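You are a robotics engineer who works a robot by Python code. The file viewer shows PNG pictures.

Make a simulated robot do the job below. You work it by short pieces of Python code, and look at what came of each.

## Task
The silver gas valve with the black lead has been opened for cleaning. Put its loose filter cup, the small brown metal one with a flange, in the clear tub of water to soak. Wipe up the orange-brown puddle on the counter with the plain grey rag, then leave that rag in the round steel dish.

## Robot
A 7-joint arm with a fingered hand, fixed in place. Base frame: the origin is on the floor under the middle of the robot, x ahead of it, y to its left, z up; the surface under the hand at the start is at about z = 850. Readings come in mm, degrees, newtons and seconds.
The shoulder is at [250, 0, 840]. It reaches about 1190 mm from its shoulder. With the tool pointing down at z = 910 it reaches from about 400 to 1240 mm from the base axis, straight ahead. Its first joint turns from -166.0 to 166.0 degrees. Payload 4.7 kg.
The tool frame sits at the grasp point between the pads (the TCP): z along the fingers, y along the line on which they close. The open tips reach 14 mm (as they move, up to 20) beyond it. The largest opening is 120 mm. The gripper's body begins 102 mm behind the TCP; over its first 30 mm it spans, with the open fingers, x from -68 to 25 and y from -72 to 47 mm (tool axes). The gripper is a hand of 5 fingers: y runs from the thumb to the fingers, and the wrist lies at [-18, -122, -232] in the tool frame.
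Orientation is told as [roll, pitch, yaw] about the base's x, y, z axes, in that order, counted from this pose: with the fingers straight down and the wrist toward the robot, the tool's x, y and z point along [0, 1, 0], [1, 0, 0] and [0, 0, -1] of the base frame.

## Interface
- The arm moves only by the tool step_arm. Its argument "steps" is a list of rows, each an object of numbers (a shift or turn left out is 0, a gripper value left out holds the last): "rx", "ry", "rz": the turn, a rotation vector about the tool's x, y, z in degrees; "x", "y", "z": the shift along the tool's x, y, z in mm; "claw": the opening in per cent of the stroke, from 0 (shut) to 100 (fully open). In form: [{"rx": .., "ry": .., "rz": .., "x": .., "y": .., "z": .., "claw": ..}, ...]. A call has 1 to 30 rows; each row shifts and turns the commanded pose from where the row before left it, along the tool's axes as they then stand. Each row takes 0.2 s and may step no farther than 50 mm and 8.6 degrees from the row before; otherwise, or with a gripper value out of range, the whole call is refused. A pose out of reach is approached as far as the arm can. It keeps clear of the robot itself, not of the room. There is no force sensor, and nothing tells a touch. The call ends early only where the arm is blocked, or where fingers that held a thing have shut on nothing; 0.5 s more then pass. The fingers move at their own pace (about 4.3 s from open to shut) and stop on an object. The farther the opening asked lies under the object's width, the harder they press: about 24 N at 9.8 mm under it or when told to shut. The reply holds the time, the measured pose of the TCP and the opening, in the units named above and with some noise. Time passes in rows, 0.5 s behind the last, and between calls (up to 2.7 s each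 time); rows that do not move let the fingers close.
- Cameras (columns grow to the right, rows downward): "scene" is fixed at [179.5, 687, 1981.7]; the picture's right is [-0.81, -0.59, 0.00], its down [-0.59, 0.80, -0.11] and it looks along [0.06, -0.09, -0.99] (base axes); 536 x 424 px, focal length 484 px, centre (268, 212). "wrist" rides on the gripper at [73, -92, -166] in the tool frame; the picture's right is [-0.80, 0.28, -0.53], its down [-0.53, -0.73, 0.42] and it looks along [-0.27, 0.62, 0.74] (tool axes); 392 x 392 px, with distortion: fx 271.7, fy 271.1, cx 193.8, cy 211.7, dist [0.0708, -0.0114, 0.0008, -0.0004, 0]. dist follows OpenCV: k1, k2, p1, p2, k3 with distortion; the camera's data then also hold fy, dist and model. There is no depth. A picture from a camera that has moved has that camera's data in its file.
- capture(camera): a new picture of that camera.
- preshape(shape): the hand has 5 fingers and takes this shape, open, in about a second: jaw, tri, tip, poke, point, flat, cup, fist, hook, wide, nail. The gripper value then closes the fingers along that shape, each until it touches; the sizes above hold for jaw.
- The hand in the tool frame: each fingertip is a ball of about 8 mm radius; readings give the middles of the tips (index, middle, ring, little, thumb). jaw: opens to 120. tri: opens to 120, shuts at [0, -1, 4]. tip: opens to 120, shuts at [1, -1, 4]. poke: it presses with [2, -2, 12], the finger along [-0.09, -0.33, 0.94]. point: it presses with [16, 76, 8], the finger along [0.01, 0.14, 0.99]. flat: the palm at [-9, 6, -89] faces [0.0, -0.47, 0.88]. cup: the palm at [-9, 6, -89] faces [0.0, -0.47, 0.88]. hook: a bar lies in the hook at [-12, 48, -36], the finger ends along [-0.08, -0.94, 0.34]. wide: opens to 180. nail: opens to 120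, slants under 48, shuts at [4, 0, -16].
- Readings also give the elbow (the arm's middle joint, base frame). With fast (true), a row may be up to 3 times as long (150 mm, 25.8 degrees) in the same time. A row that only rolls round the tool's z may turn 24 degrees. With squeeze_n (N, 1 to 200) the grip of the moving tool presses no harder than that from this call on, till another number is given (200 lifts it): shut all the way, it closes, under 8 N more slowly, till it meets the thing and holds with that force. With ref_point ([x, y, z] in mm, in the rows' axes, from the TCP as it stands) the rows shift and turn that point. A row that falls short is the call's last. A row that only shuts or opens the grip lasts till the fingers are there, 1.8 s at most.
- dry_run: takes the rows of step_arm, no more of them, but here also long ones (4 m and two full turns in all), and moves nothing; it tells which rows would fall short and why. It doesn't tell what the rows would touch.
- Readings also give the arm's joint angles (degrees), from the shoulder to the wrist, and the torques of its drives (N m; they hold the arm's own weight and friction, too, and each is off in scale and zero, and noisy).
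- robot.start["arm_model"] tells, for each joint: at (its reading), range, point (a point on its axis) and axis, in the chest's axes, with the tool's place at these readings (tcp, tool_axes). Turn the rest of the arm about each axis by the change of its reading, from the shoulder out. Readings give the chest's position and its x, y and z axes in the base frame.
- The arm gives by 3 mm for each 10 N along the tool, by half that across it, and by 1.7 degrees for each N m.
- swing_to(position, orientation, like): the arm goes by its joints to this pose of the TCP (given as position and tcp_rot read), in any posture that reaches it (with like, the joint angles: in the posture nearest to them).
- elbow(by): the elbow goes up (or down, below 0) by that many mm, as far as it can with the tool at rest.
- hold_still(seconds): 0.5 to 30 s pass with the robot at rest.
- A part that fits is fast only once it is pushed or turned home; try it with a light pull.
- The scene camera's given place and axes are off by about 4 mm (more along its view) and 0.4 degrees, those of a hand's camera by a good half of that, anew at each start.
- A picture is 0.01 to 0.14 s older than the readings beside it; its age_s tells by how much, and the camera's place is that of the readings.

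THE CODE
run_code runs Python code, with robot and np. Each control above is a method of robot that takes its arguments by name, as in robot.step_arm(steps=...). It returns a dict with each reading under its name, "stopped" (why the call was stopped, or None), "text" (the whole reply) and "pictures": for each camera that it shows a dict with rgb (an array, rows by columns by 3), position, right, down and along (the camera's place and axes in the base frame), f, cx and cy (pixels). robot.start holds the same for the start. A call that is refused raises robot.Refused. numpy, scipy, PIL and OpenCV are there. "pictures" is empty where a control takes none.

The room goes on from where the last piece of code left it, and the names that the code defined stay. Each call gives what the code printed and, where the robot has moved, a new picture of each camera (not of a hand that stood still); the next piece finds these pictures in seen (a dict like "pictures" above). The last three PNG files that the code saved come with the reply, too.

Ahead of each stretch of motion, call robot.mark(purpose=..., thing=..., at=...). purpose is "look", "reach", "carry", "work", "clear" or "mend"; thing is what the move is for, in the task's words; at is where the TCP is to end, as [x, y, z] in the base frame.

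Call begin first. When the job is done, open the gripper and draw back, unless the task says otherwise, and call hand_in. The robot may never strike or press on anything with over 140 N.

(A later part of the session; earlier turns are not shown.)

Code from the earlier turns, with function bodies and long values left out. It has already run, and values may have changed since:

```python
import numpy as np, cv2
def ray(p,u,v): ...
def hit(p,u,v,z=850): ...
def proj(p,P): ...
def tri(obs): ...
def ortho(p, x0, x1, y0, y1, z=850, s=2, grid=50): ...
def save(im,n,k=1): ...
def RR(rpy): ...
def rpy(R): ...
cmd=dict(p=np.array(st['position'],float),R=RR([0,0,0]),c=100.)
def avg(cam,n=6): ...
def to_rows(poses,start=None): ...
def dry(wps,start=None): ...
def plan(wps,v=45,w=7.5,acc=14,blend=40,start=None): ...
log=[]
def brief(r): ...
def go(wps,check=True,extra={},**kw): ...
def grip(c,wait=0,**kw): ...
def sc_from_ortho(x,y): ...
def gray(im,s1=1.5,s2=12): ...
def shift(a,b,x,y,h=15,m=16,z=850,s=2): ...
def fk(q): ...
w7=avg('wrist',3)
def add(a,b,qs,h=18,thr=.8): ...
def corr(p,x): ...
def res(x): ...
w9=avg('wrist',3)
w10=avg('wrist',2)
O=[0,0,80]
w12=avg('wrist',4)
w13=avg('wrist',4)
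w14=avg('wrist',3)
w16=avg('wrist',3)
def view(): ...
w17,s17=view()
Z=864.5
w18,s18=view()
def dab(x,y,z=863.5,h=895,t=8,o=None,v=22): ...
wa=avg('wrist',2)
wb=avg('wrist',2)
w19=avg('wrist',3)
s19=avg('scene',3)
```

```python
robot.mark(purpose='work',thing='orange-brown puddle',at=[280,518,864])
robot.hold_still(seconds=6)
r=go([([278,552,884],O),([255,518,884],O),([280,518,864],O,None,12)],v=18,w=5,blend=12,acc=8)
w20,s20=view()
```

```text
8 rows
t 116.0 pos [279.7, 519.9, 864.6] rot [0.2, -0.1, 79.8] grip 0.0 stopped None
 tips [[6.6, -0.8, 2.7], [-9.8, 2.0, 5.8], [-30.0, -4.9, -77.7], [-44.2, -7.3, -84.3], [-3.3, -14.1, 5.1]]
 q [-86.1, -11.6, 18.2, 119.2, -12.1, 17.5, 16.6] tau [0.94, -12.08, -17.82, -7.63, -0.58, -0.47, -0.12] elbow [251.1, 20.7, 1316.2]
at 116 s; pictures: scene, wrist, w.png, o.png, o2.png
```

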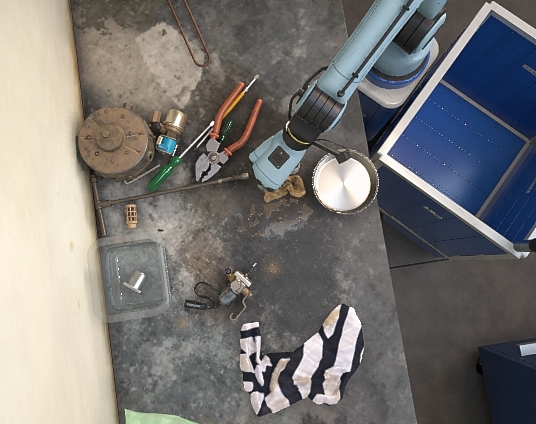

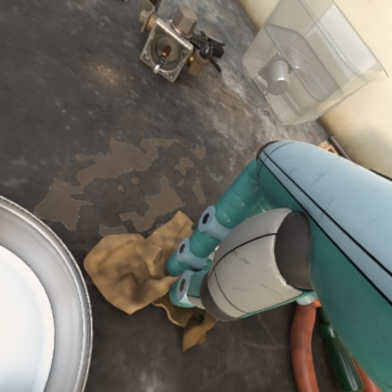

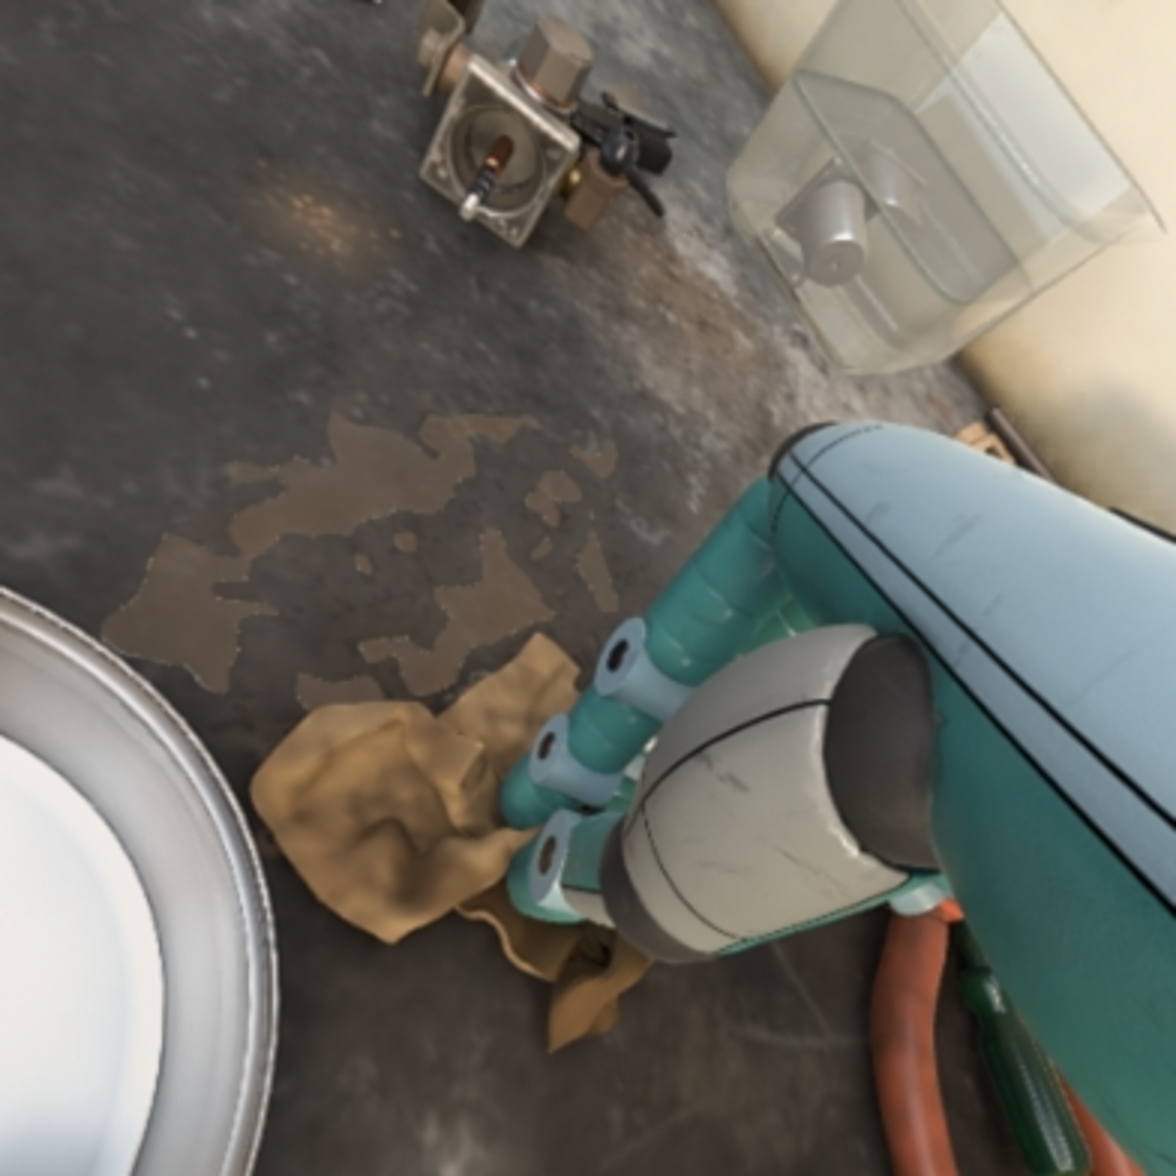

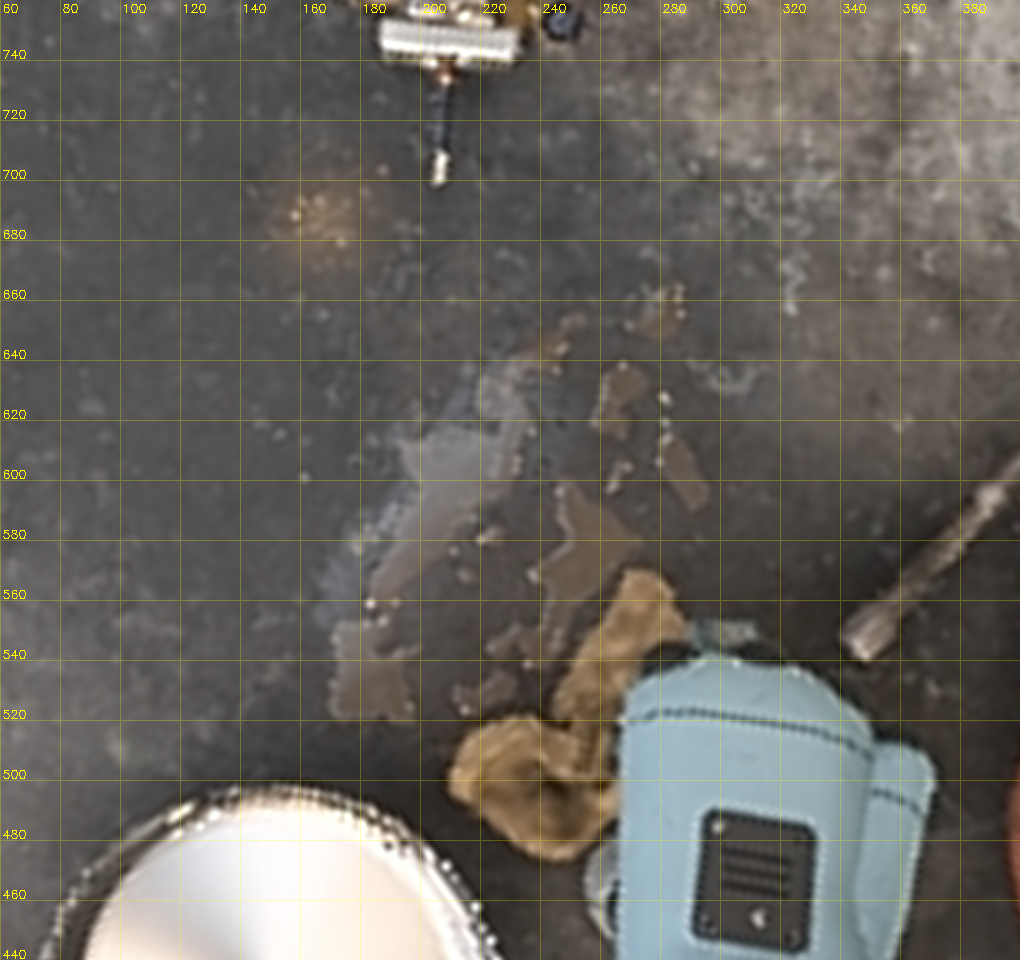

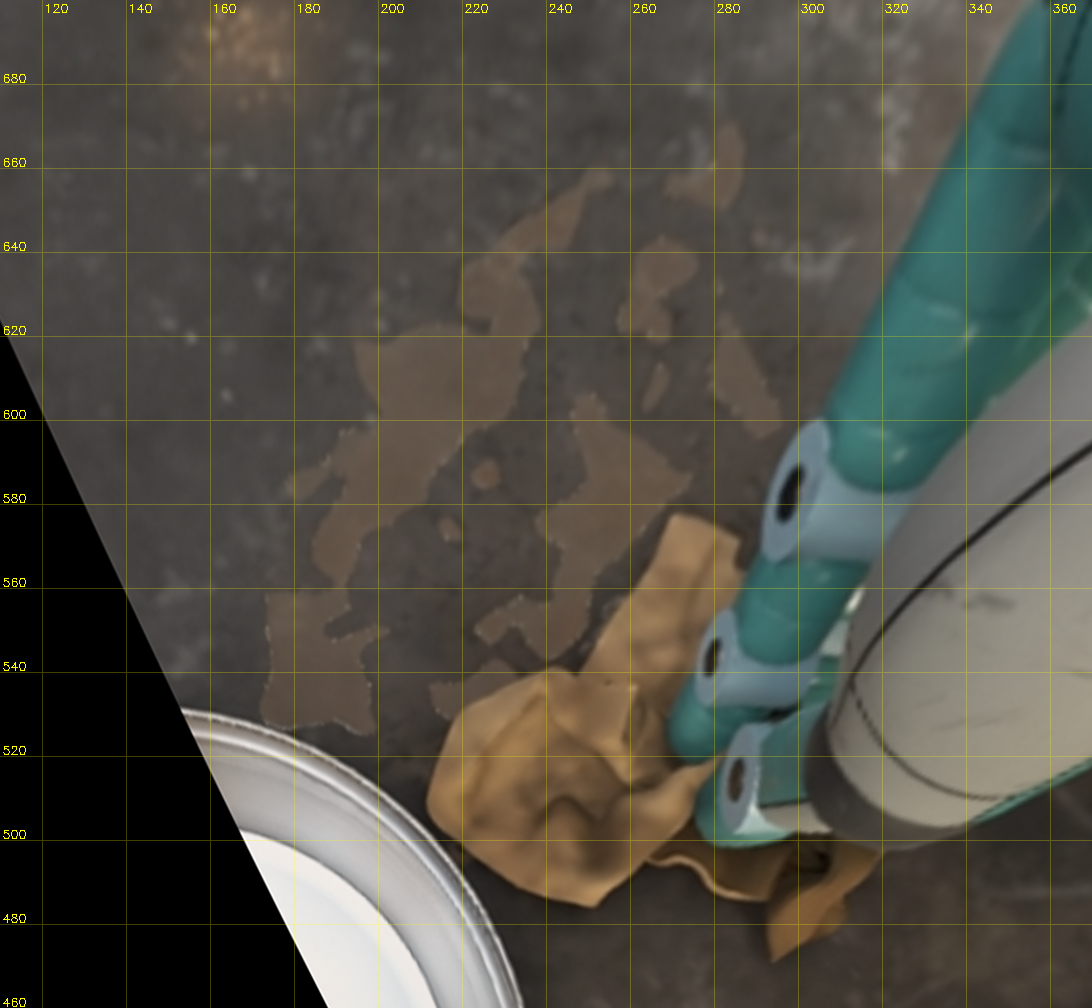

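```python
def golong(wps,**kw):
    ps=plan(wps,**kw);n=int(np.ceil(len(ps)/30));k=int(np.ceil(len(ps)/n));print(len(ps),'rows')
    for i in range(0,len(ps),k):
        part=ps[i:i+k];rows=to_rows(part)
        d=robot.dry_run(steps=rows)
        if 'every row is in reach' not in d['text']: print(d['text']);return None
        r=robot.step_arm(steps=rows);log.append(r);cmd['p'],cmd['R']=part[-1][0],part[-1][1]
        print(r['time'],r['position'],cmd['p'].round(1),r['joint torques'],r['fingertips'][0],r['fingertips'][4],r['stopped'])
        if r['stopped']: print(r['text']);cmd['p']=np.array(r['position'],float);return r
    return r
robot.mark(purpose='work',thing='orange-brown puddle',at=[292,530,864])
Z=864.2
ring=np.array([(240,512),(205,536),(180,549),(182,592),(202,626),(232,648),(256,667),(290,673),(296,615),(288,552)],float);C0=np.array([240,590.])
pts=[]
for s_ in(1,.79,.58,.37,.17):
    pts+=[C0+(q-C0)*s_ for q in (ring if s_>.4 else ring[::2])]
pts+=[(268,566),(292,530)]
r=golong([([p[0],p[1],Z],O) for p in pts],v=12.5,w=2,blend=12,acc=8)
w21,s21=view()
```

```text
103 rows
121.6 [293.0, 646.8, 865.9] [293.1 643.2 864.2] [-0.01, -19.27, -20.63, -6.38, -0.18, 0.38, -0.09] [6.6, -0.8, 2.7] [-3.3, -14.1, 5.1] None
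127.3 [262.2, 654.9, 866.1] [263.  652.7 864.2] [0.81, -20.66, -23.34, -8.66, -0.68, -0.9, 0.05] [6.6, -0.8, 2.7] [-4.0, -14.2, 5.2] None
132.9 [272.5, 606.4, 866.1] [271.7 602.2 864.2] [-0.23, -17.81, -20.17, -6.67, -0.08, 0.35, -0.1] [6.6, -0.8, 2.7] [-2.4, -13.5, 5.2] None
138.2 [292.2, 530.1, 866.1] [292.  530.  864.2] [0.14, -12.22, -17.41, -6.45, -0.61, 0.38, -0.01] [6.6, -0.8, 2.7] [-2.4, -13.5, 5.2] None
at 138 s; pictures: scene, wrist, w.png, o.png, o2.png
```

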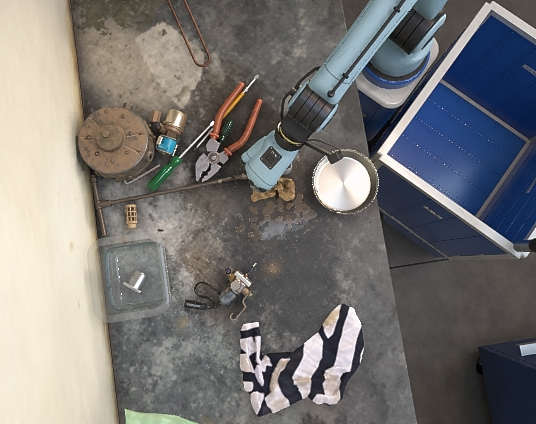

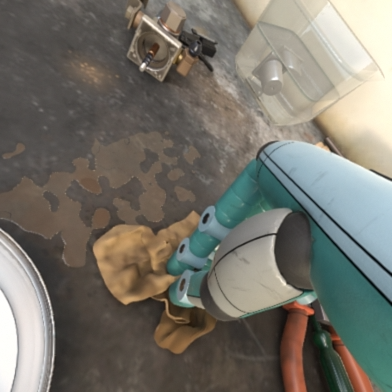

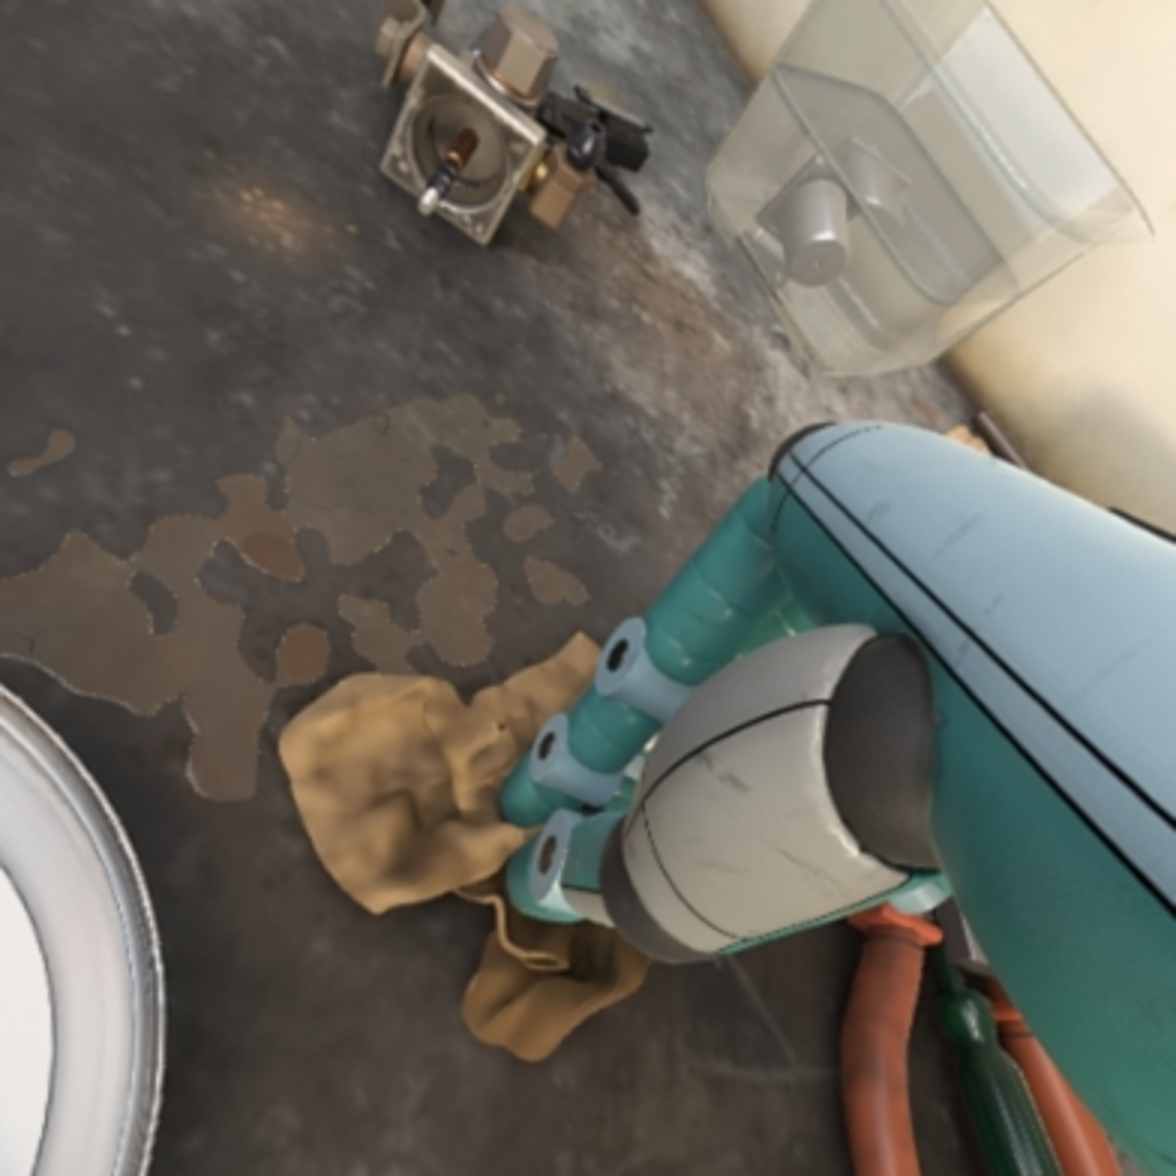

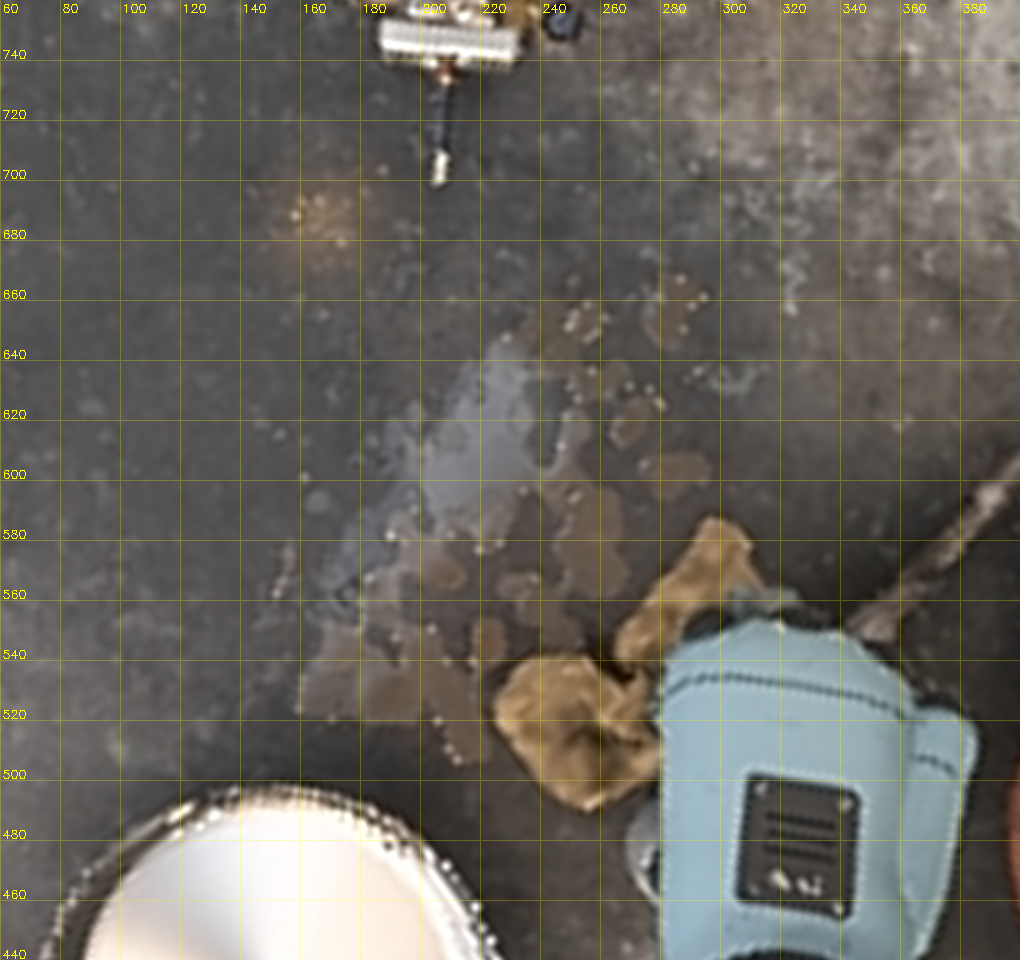

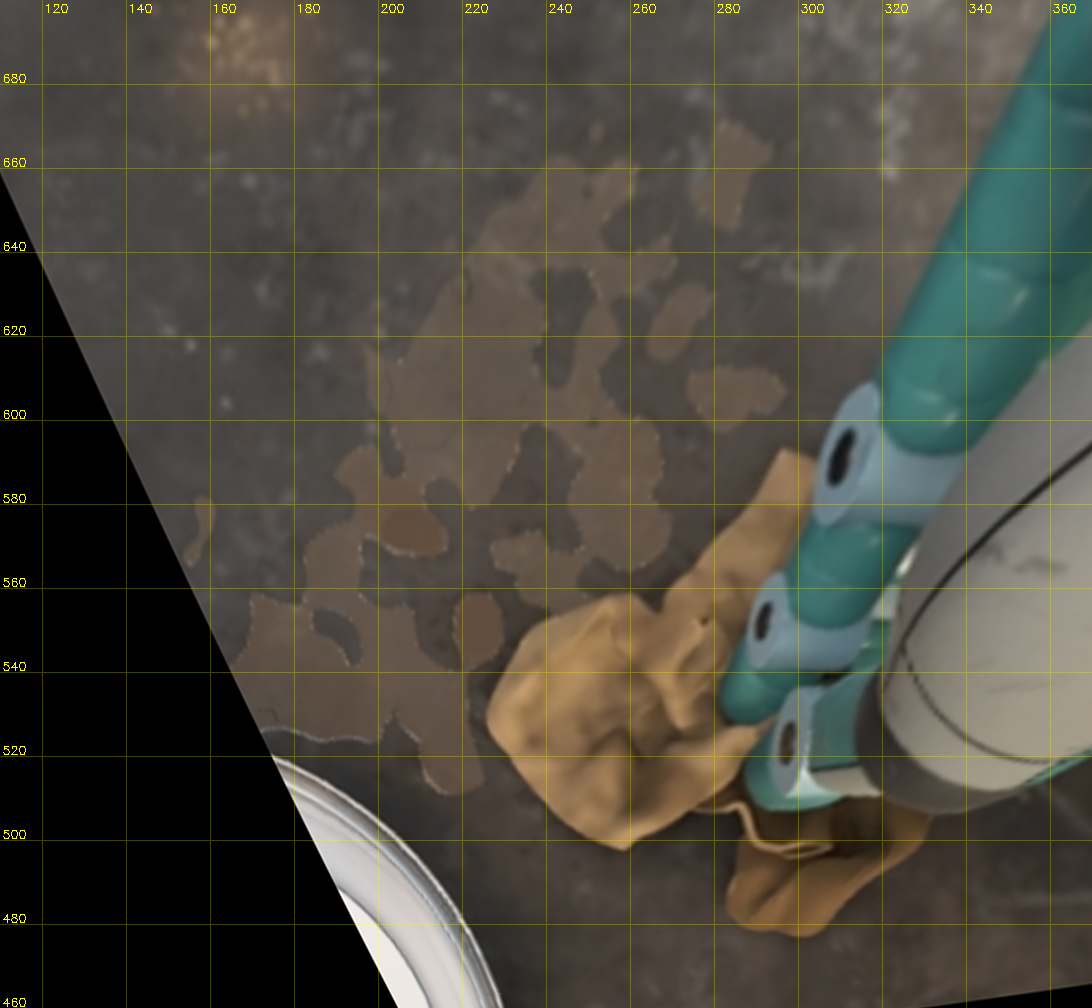

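```python
def lin(c): c=np.asarray(c)/255.;return np.where(c<.04045,c/12.92,((c+.055)/1.055)**2.4)
def col(p,x,y,h=4): return ortho(p,x-h,x+h,y-h,y+h,850,2,0).reshape(-1,3).mean(0)
for n,p,pts,bg in[('w7',w7,[(230,580),(250,560)],(165,560)),('w9',w9,[(230,580),(250,560)],(165,560)),('w10',w10,[(250,560),(260,575)],(300,570)),('w12',w12,[(275,540),(210,628)],(305,545)),('w13',w13,[(275,540),(210,628)],(305,545)),
  ('w14',w14,[(220,610),(180,590),(268,636)],(185,625)),('w16',w16,[(238,605),(205,615),(265,635),(217,531)],(185,635)),('w17',w17,[(241,585),(220,610),(275,637)],(185,635)),
  ('w18',w18,[(205,590),(247,573),(180,550)],(185,635)),('w20',w20,[(210,605),(252,580),(185,540)],(185,635)),('w21',w21,[(220,610),(257,580),(185,535),(207,574),(223,550),(285,605)],(185,635))]:
    b=lin(col(p,*bg,6));print(n,'bg',col(p,*bg,6).round(),[ (col(p,*q,3).round(),(lin(col(p,*q,3))/b).round(2)) for q in pts])
```

```text
w7 bg [54. 53. 53.] [(array([142.,  96.,  60.]), array([7.4 , 3.26, 1.28])), (array([0., 0., 0.]), array([0., 0., 0.]))]
w9 bg [56. 56. 56.] [(array([151., 102.,  63.]), array([7.87, 3.39, 1.27])), (array([1., 0., 0.]), array([0.01, 0.  , 0.  ]))]
w10 bg [73. 67. 60.] [(array([143.,  97.,  61.]), array([4.13, 2.13, 1.02])), (array([142.,  97.,  62.]), array([4.05, 2.14, 1.07]))]
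w12 bg [68. 63. 56.] [(array([103.,  78.,  61.]), array([2.35, 1.58, 1.16])), (array([112.,  84.,  62.]), array([2.83, 1.79, 1.22]))]
w13 bg [66. 60. 54.] [(array([101.,  77.,  59.]), array([2.41, 1.61, 1.16])), (array([100.,  78.,  61.]), array([2.37, 1.64, 1.25]))]
w14 bg [76. 72. 68.] [(array([106.,  82.,  62.]), array([2.01, 1.3 , 0.84])), (array([110.,  83.,  63.]), array([2.16, 1.34, 0.85])), (array([106.,  88.,  74.]), array([2.01, 1.53, 1.19]))]
w16 bg [74. 71. 68.] [(array([108.,  84.,  67.]), array([2.21, 1.43, 0.96])), (array([117.,  99.,  83.]), array([2.59, 1.99, 1.51])), (array([111.,  94.,  80.]), array([2.31, 1.8 , 1.4 ])), (array([106.,  83.,  65.]), array([2.11, 1.37, 0.93]))]
w17 bg [71. 68. 65.] [(array([105.,  81.,  63.]), array([2.26, 1.43, 0.94])), (array([103.,  87.,  73.]), array([2.16, 1.64, 1.26])), (array([106.,  90.,  76.]), array([2.3 , 1.77, 1.35]))]
w18 bg [72. 69. 66.] [(array([104.,  90.,  77.]), array([2.13, 1.72, 1.37])), (array([98., 78., 63.]), array([1.91, 1.3 , 0.9 ])), (array([101.,  87.,  74.]), array([2.01, 1.6 , 1.26]))]
w20 bg [68. 64. 62.] [(array([97., 84., 73.]), array([2.11, 1.71, 1.38])), (array([99., 83., 70.]), array([2.17, 1.68, 1.29])), (array([90., 78., 67.]), array([1.8 , 1.45, 1.17]))]
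w21 bg [69. 66. 63.] [(array([95., 85., 75.]), array([1.92, 1.67, 1.4 ])), (array([101.,  87.,  73.]), array([2.21, 1.75, 1.34])), (array([90., 77., 66.]), array([1.75, 1.36, 1.08])), (array([97., 77., 62.]), array([2.04, 1.37, 0.96])), (array([98., 77., 61.]), array([2.09, 1.37, 0.93])), (array([102.,  87.,  74.]), array([2.24, 1.77, 1.39]))]
at 138 s; pictures: none, as the robot has not moved
```

```python
robot.mark(purpose='work',thing='orange-brown puddle',at=[225,630,866])
r=go([([286,536,900],O),([200,568,900],O),([194,570,865.5],O,None,12)],v=20,w=5,blend=14,acc=8,extra=dict(squeeze_n=8))
wa=avg('wrist',2)
robot.hold_still(seconds=10)
wb=avg('wrist',2)
r=golong([([225,630,865.5],O)],v=.8,w=.2,acc=4)
wc=avg('wrist',2)
save(np.hstack([ortho(w,130,300,490,690,z=850,s=3.3,grid=20) for w in(wa,wb,wc)]),'w.png')
```

```text
11 rows
t 140.8 pos [194.4, 570.8, 865.4] rot [0.0, -0.1, 80.0] grip 0.0 stopped None
 tips [[10.9, 0.4, 4.0], [-10.2, 3.4, 5.2], [-30.0, -4.9, -77.7], [-44.2, -7.3, -84.3], [-2.2, -13.0, 5.2]]
 q [-97.5, -6.9, 20.9, 110.6, -28.9, 22.1, 41.2] tau [-0.71, -16.38, -22.3, -9.38, -0.23, -0.92, 0.26] elbow [238.2, 72.6, 1309.2]
84 rows
156.6 [202.8, 592.2, 866.3] [204.4 590.1 865.5] [-0.04, -17.85, -23.95, -9.92, -0.33, -0.93, 0.01] [10.9, 0.4, 4.0] [-2.2, -13.0, 5.2] None
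162.5 [211.6, 613.6, 865.3] [214.6 609.9 865.5] [0.42, -17.6, -22.74, -8.86, -0.38, -0.72, 0.08] [10.9, 0.4, 4.0] [-2.2, -13.0, 5.2] None
168.4 [222.3, 635.2, 866.0] [225.  630.  865.5] [0.25, -20.7, -24.54, -10.01, -0.34, -1.04, 0.08] [10.9, 0.4, 4.0] [-2.2, -13.0, 5.2] None
at 168 s; pictures: scene, wrist, w.png
```

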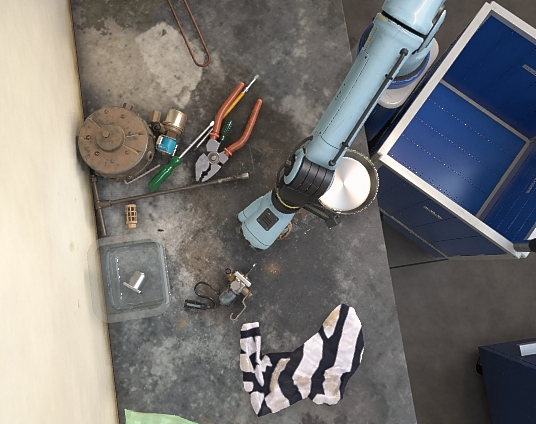

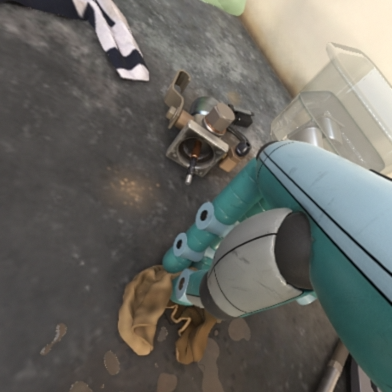

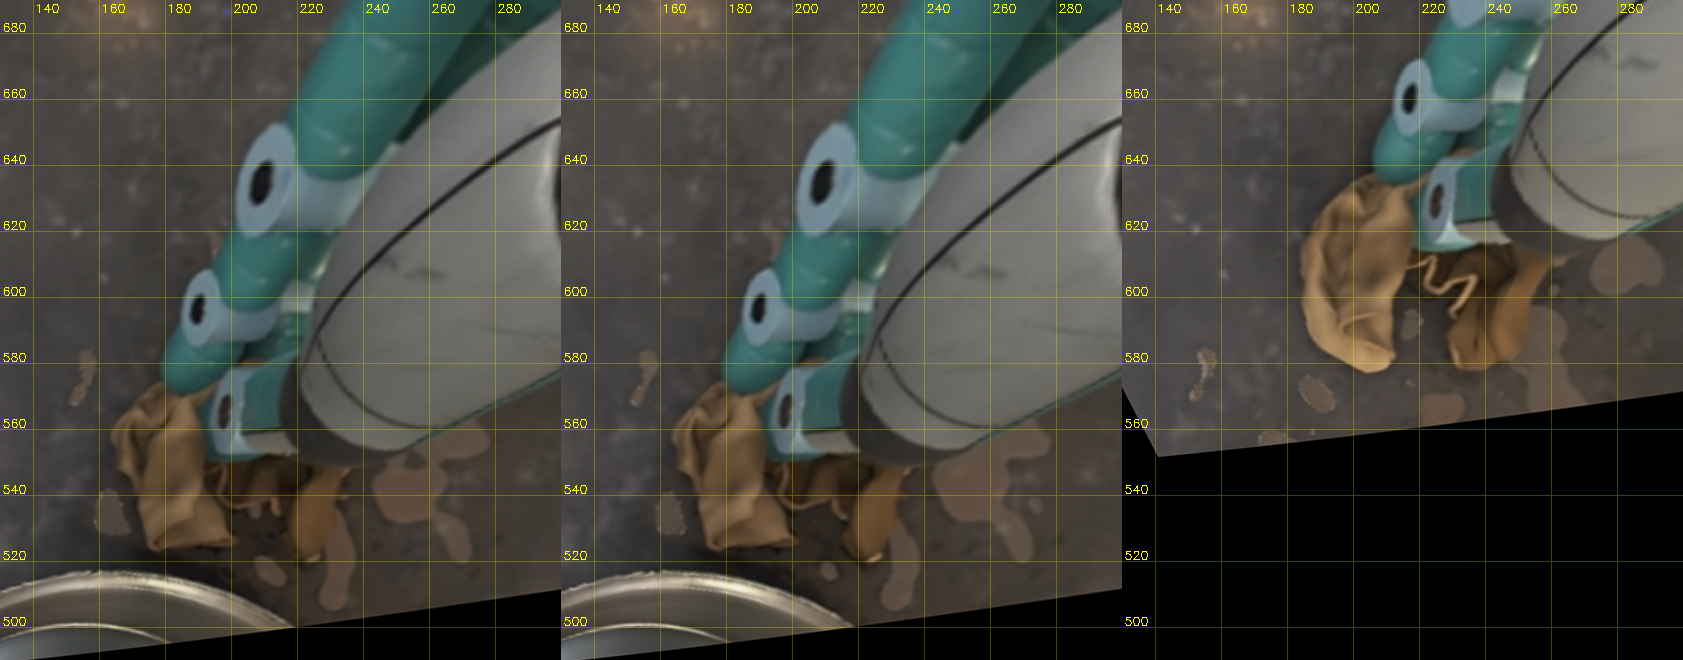

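```python
cmd['p'][:2]=log[-1]['position'][:2]
robot.mark(purpose='work',thing='orange-brown puddle',at=[256,674,866])
r=golong([([256,674,865.5],O)],v=.9,w=.2,acc=4);cmd['p'][:2]=r['position'][:2]
robot.hold_still(seconds=3)
robot.mark(purpose='work',thing='orange-brown puddle',at=[258,548,866])
r=go([([260,664,935],O),([256,525,935],O),([258,548,865.5],O,None,14)],v=25,w=5,blend=20,acc=8)
w22,s22=view()
```

```text
57 rows
174.5 [240.9, 655.2, 865.3] [239.4 654.9 865.5] [0.13, -21.63, -25.03, -9.59, -0.32, -0.99, 0.09] [10.9, 0.4, 4.0] [-2.2, -13.0, 5.2] None
180.5 [259.5, 674.8, 866.0] [256.  674.  865.5] [0.47, -23.16, -25.82, -10.31, -0.24, -1.0, 0.06] [10.9, 0.4, 4.0] [-2.2, -13.0, 5.2] None
16 rows
t 187.1 pos [258.9, 548.0, 865.4] rot [0.0, -0.1, 80.0] grip 0.0 stopped None
 tips [[10.9, 0.4, 4.0], [-10.2, 3.4, 5.2], [-30.0, -4.9, -77.7], [-44.2, -7.3, -84.3], [-2.2, -13.0, 5.2]]
 q [-89.5, -7.5, 16.5, 116.6, -18.2, 18.6, 24.8] tau [-1.43, -13.98, -20.26, -9.19, -0.14, -1.08, 0.17] elbow [251.0, 47.8, 1314.9]
at 187 s; pictures: scene, wrist, w.png, o.png, o2.png
```

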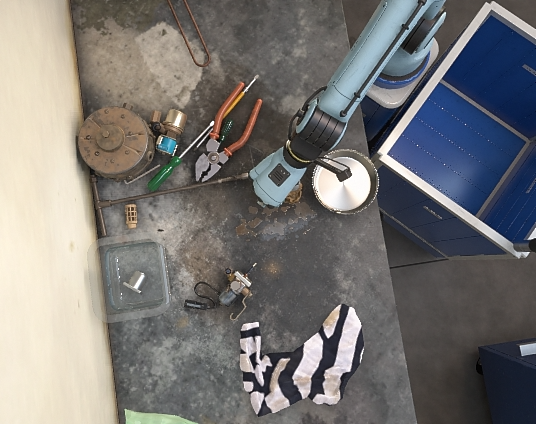

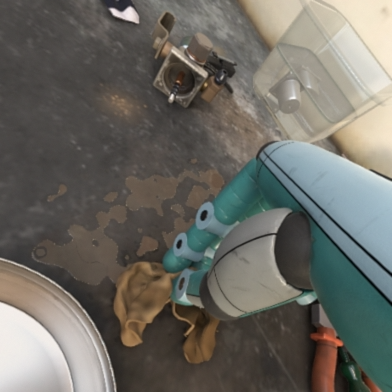

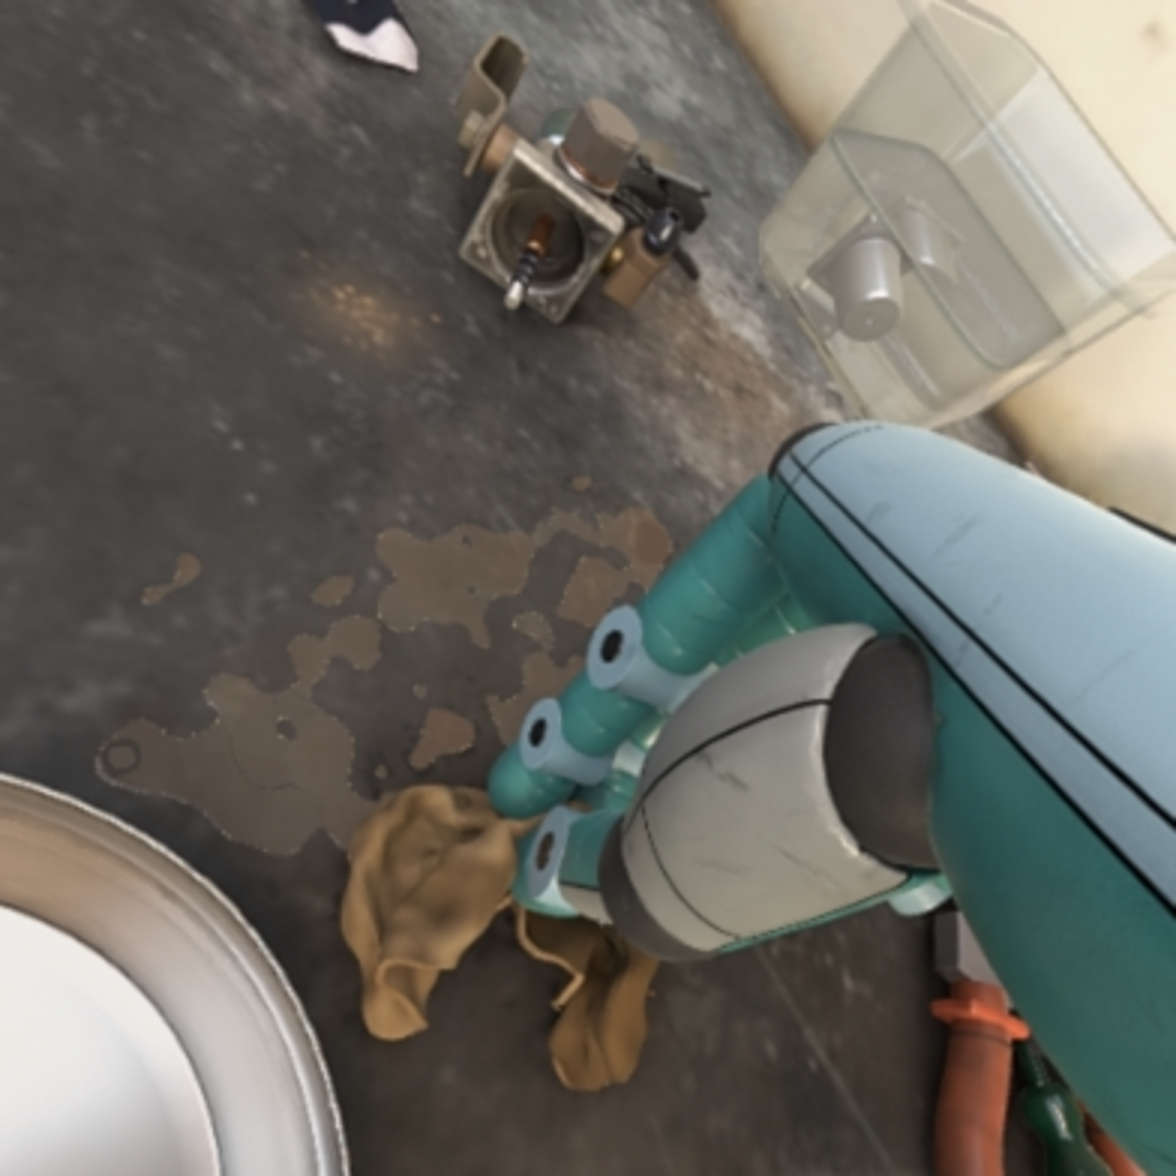

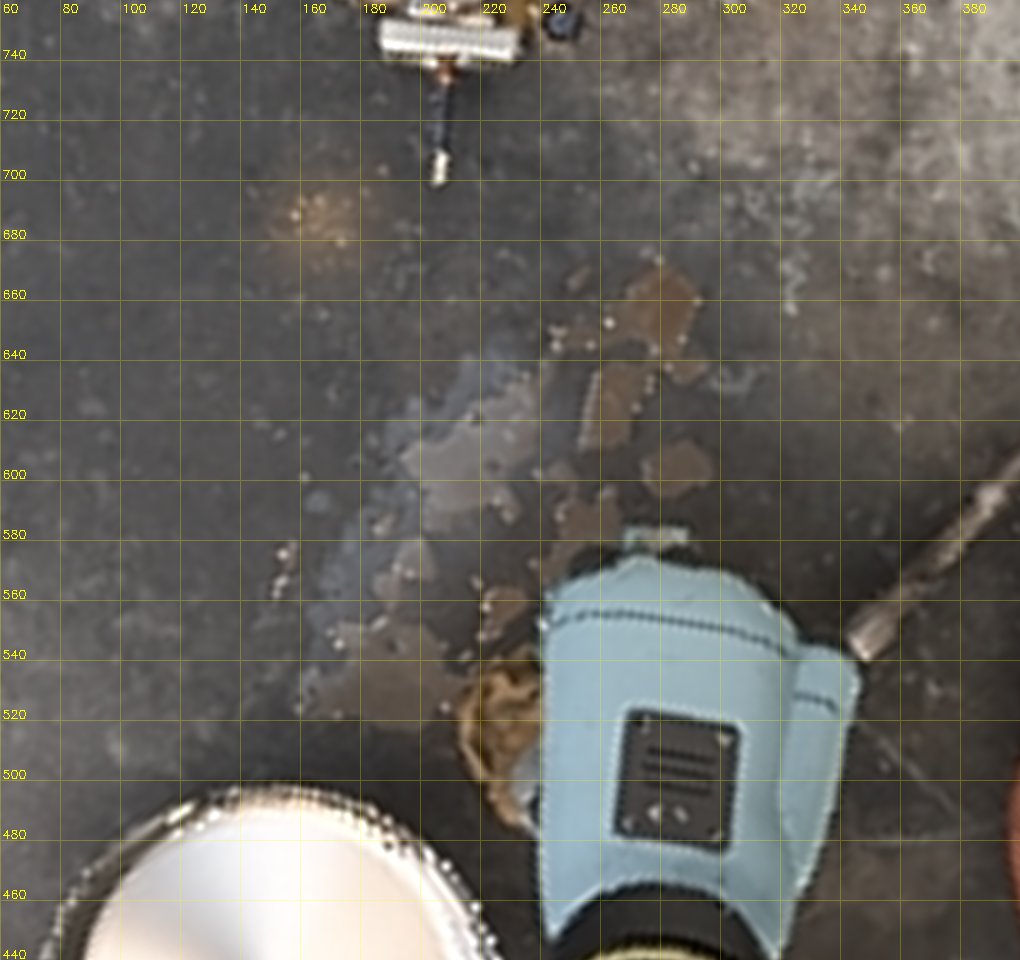

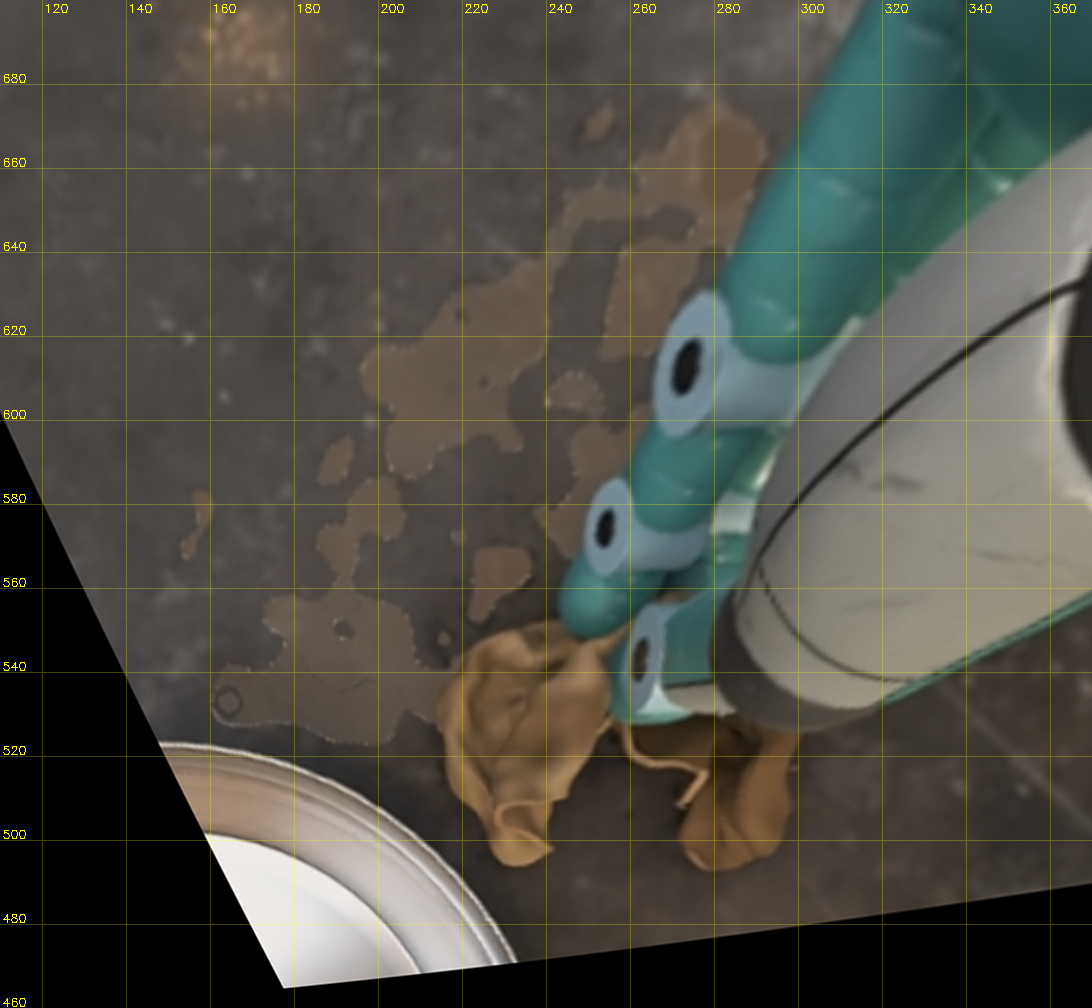

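```python
def tint(p):
    im=lin(ortho(p,140,320,490,690,850,2,0));b=lin(col(p,180,640,10))
    return im[...,0]/b[0]-im[...,2]/b[2]
ims=[]
for n,p in[('14',w14),('16',w16),('17',w17),('18',w18),('20',w20),('21',w21),('22',w22)]:
    t=cv2.GaussianBlur(tint(p),(0,0),1.5);ims.append(cv2.applyColorMap((np.clip(t/1.5,0,1)*255).astype(np.uint8),cv2.COLORMAP_TURBO)[...,::-1])
    def S(x0,x1,y0,y1):
        a=t[(690-y1)*2:(690-y0)*2,(x0-140)*2:(x1-140)*2];return int((a>.35).sum()/4),int(a[a>.35].sum()/4)
    print(n,'D',S(165,212,525,560),'C',S(170,240,575,660))
ims.append(np.zeros_like(ims[0]))
save(np.vstack([np.hstack(ims[:4]),np.hstack(ims[4:])]),'o.png')
```

```text
14 D (214, 179) C (3339, 4055)
16 D (46, 32) C (2665, 2342)
17 D (113, 86) C (1919, 1514)
18 D (603, 378) C (2160, 1508)
20 D (728, 414) C (1898, 1236)
21 D (1256, 781) C (2236, 1292)
22 D (986, 474) C (1551, 975)
at 187 s; pictures: o.png
```

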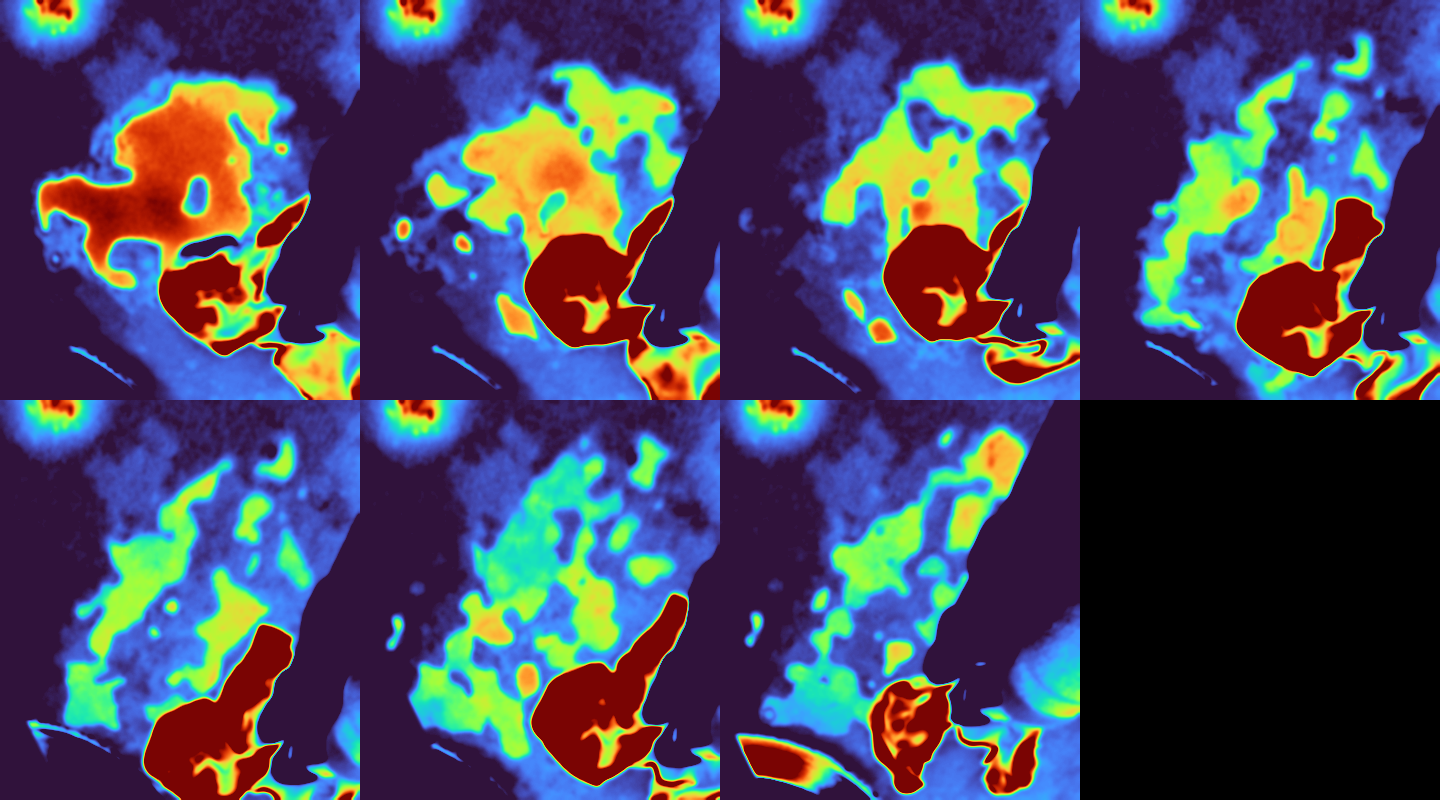

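```python
def rnd_rows(rows):
    out=[];e=np.zeros(3)
    for a in rows:
        v=np.array([a['x'],a['y'],a['z']])+e;q=v.round(1);e=v-q;b=dict(a);b.update(x=float(q[0]),y=float(q[1]),z=float(q[2]));out.append(b)
    return out
robot.mark(purpose='work',thing='orange-brown puddle',at=[284,680,865])
cmd['p'][:2]=log[-1]['position'][:2]
robot.hold_still(seconds=5)
r=golong([([272,600,865.3],O),([284,680,865.3],O)],v=1.2,w=.2,acc=4);cmd['p'][:2]=r['position'][:2]
wa=avg('wrist',2)
robot.hold_still(seconds=20)
wb=avg('wrist',2)
save(np.hstack([ortho(w,180,360,580,720,z=850,s=4.4,grid=20) for w in(wa,wb)]),'w.png')
```

```text
112 rows
198.1 [265.1, 580.8, 865.5] [267.1 580.6 865.4] [-0.96, -15.27, -20.41, -8.89, -0.36, -0.99, 0.11] [10.9, 0.4, 4.0] [-2.2, -13.0, 5.2] None
203.9 [273.5, 614.0, 866.8] [273.9 613.5 865.3] [-0.22, -18.56, -22.6, -9.03, -0.15, -1.04, 0.04] [10.9, 0.4, 4.0] [-2.2, -13.0, 5.2] None
209.7 [278.8, 646.8, 866.9] [279.  646.6 865.3] [0.34, -20.4, -23.4, -9.73, -0.1, -0.98, 0.05] [10.9, 0.4, 4.0] [-2.2, -13.0, 5.2] None
215.7 [284.9, 680.4, 865.9] [284.  680.  865.3] [-0.04, -22.46, -24.52, -9.28, -0.16, -1.11, 0.08] [10.9, 0.4, 4.0] [-2.2, -13.0, 5.2] None
at 236 s; pictures: scene, wrist, w.png
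```

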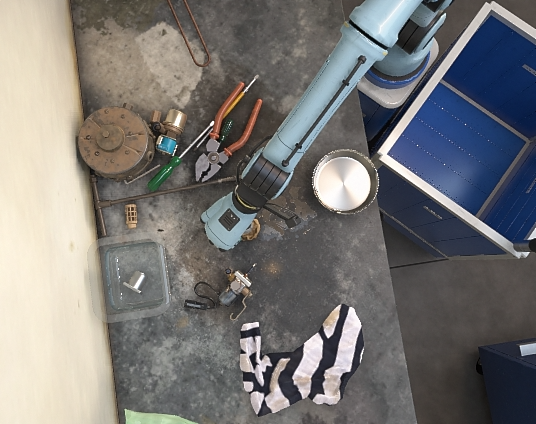

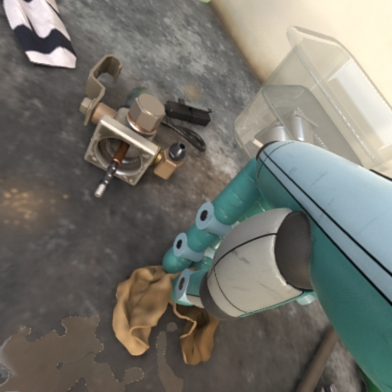

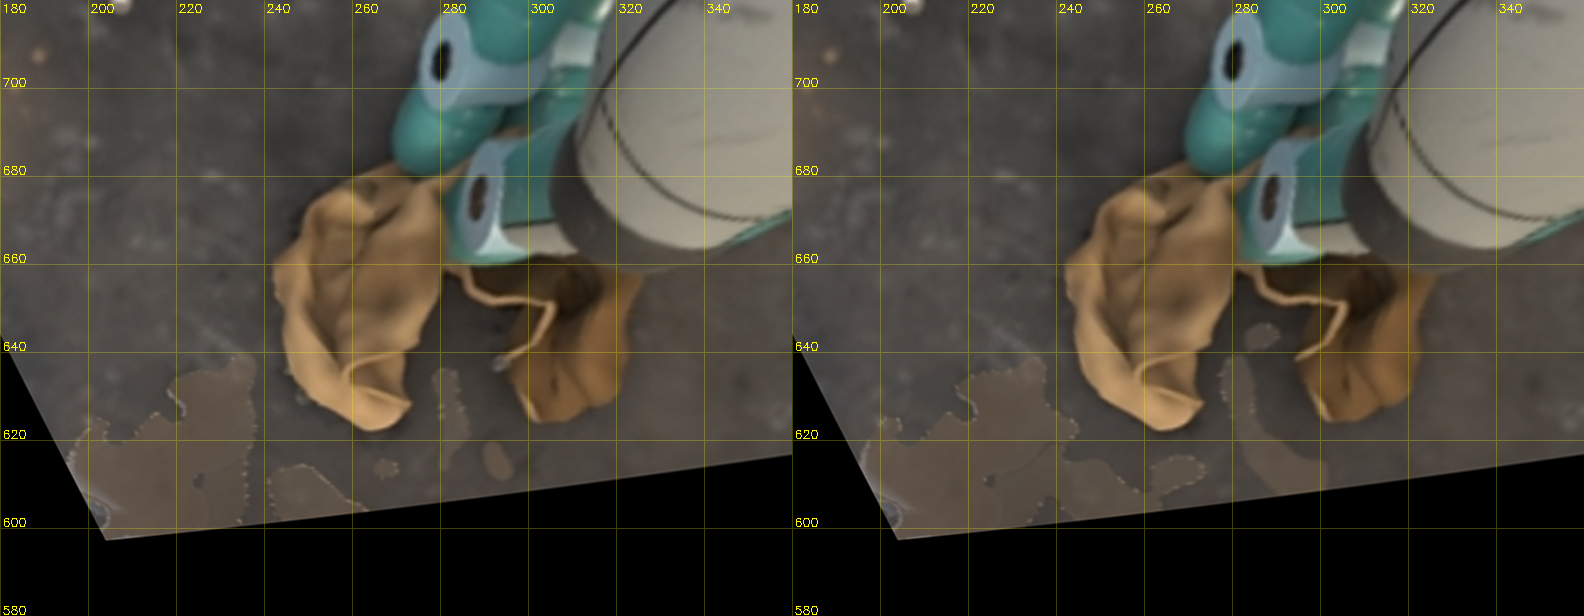

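```python
s23=avg('scene',5);w23=avg('wrist',4)
def tint2(p,bx=225,by=665):
    im=lin(ortho(p,140,320,490,690,850,2,0));b=lin(col(p,bx,by,8))
    return cv2.GaussianBlur(im[...,0]/b[0]-im[...,2]/b[2],(0,0),1.5)
ims=[]
for n,p in[('21',w21),('22',w22),('a',wa),('b',wb),('s20',s20),('s21',s21),('s22',s22),('s23',s23)]:
    t=tint2(p);ims.append(cv2.applyColorMap((np.clip((t+.1)/1.2,0,1)*255).astype(np.uint8),cv2.COLORMAP_TURBO)[...,::-1])
    print(n,t[(690-620)*2:(690-606)*2,(210-140)*2:(232-140)*2].mean().round(2),t[(690-545)*2:(690-528)*2,(178-140)*2:(200-140)*2].mean().round(2))
save(np.vstack([np.hstack(ims[:4]),np.hstack(ims[4:])]),'o2.png')
save(ortho(s23,60,400,440,760,z=850,s=3,grid=20),'o.png');save(w23['rgb'],'w.png',3)
```

```text
21 0.32 0.43
22 0.46 0.28
a 0.41 0.0
b 0.41 0.0
s20 -0.07 0.35
s21 -0.35 0.42
s22 -0.01 0.39
s23 0.12 0.4
at 236 s; pictures: o2.png, o.png, w.png
```

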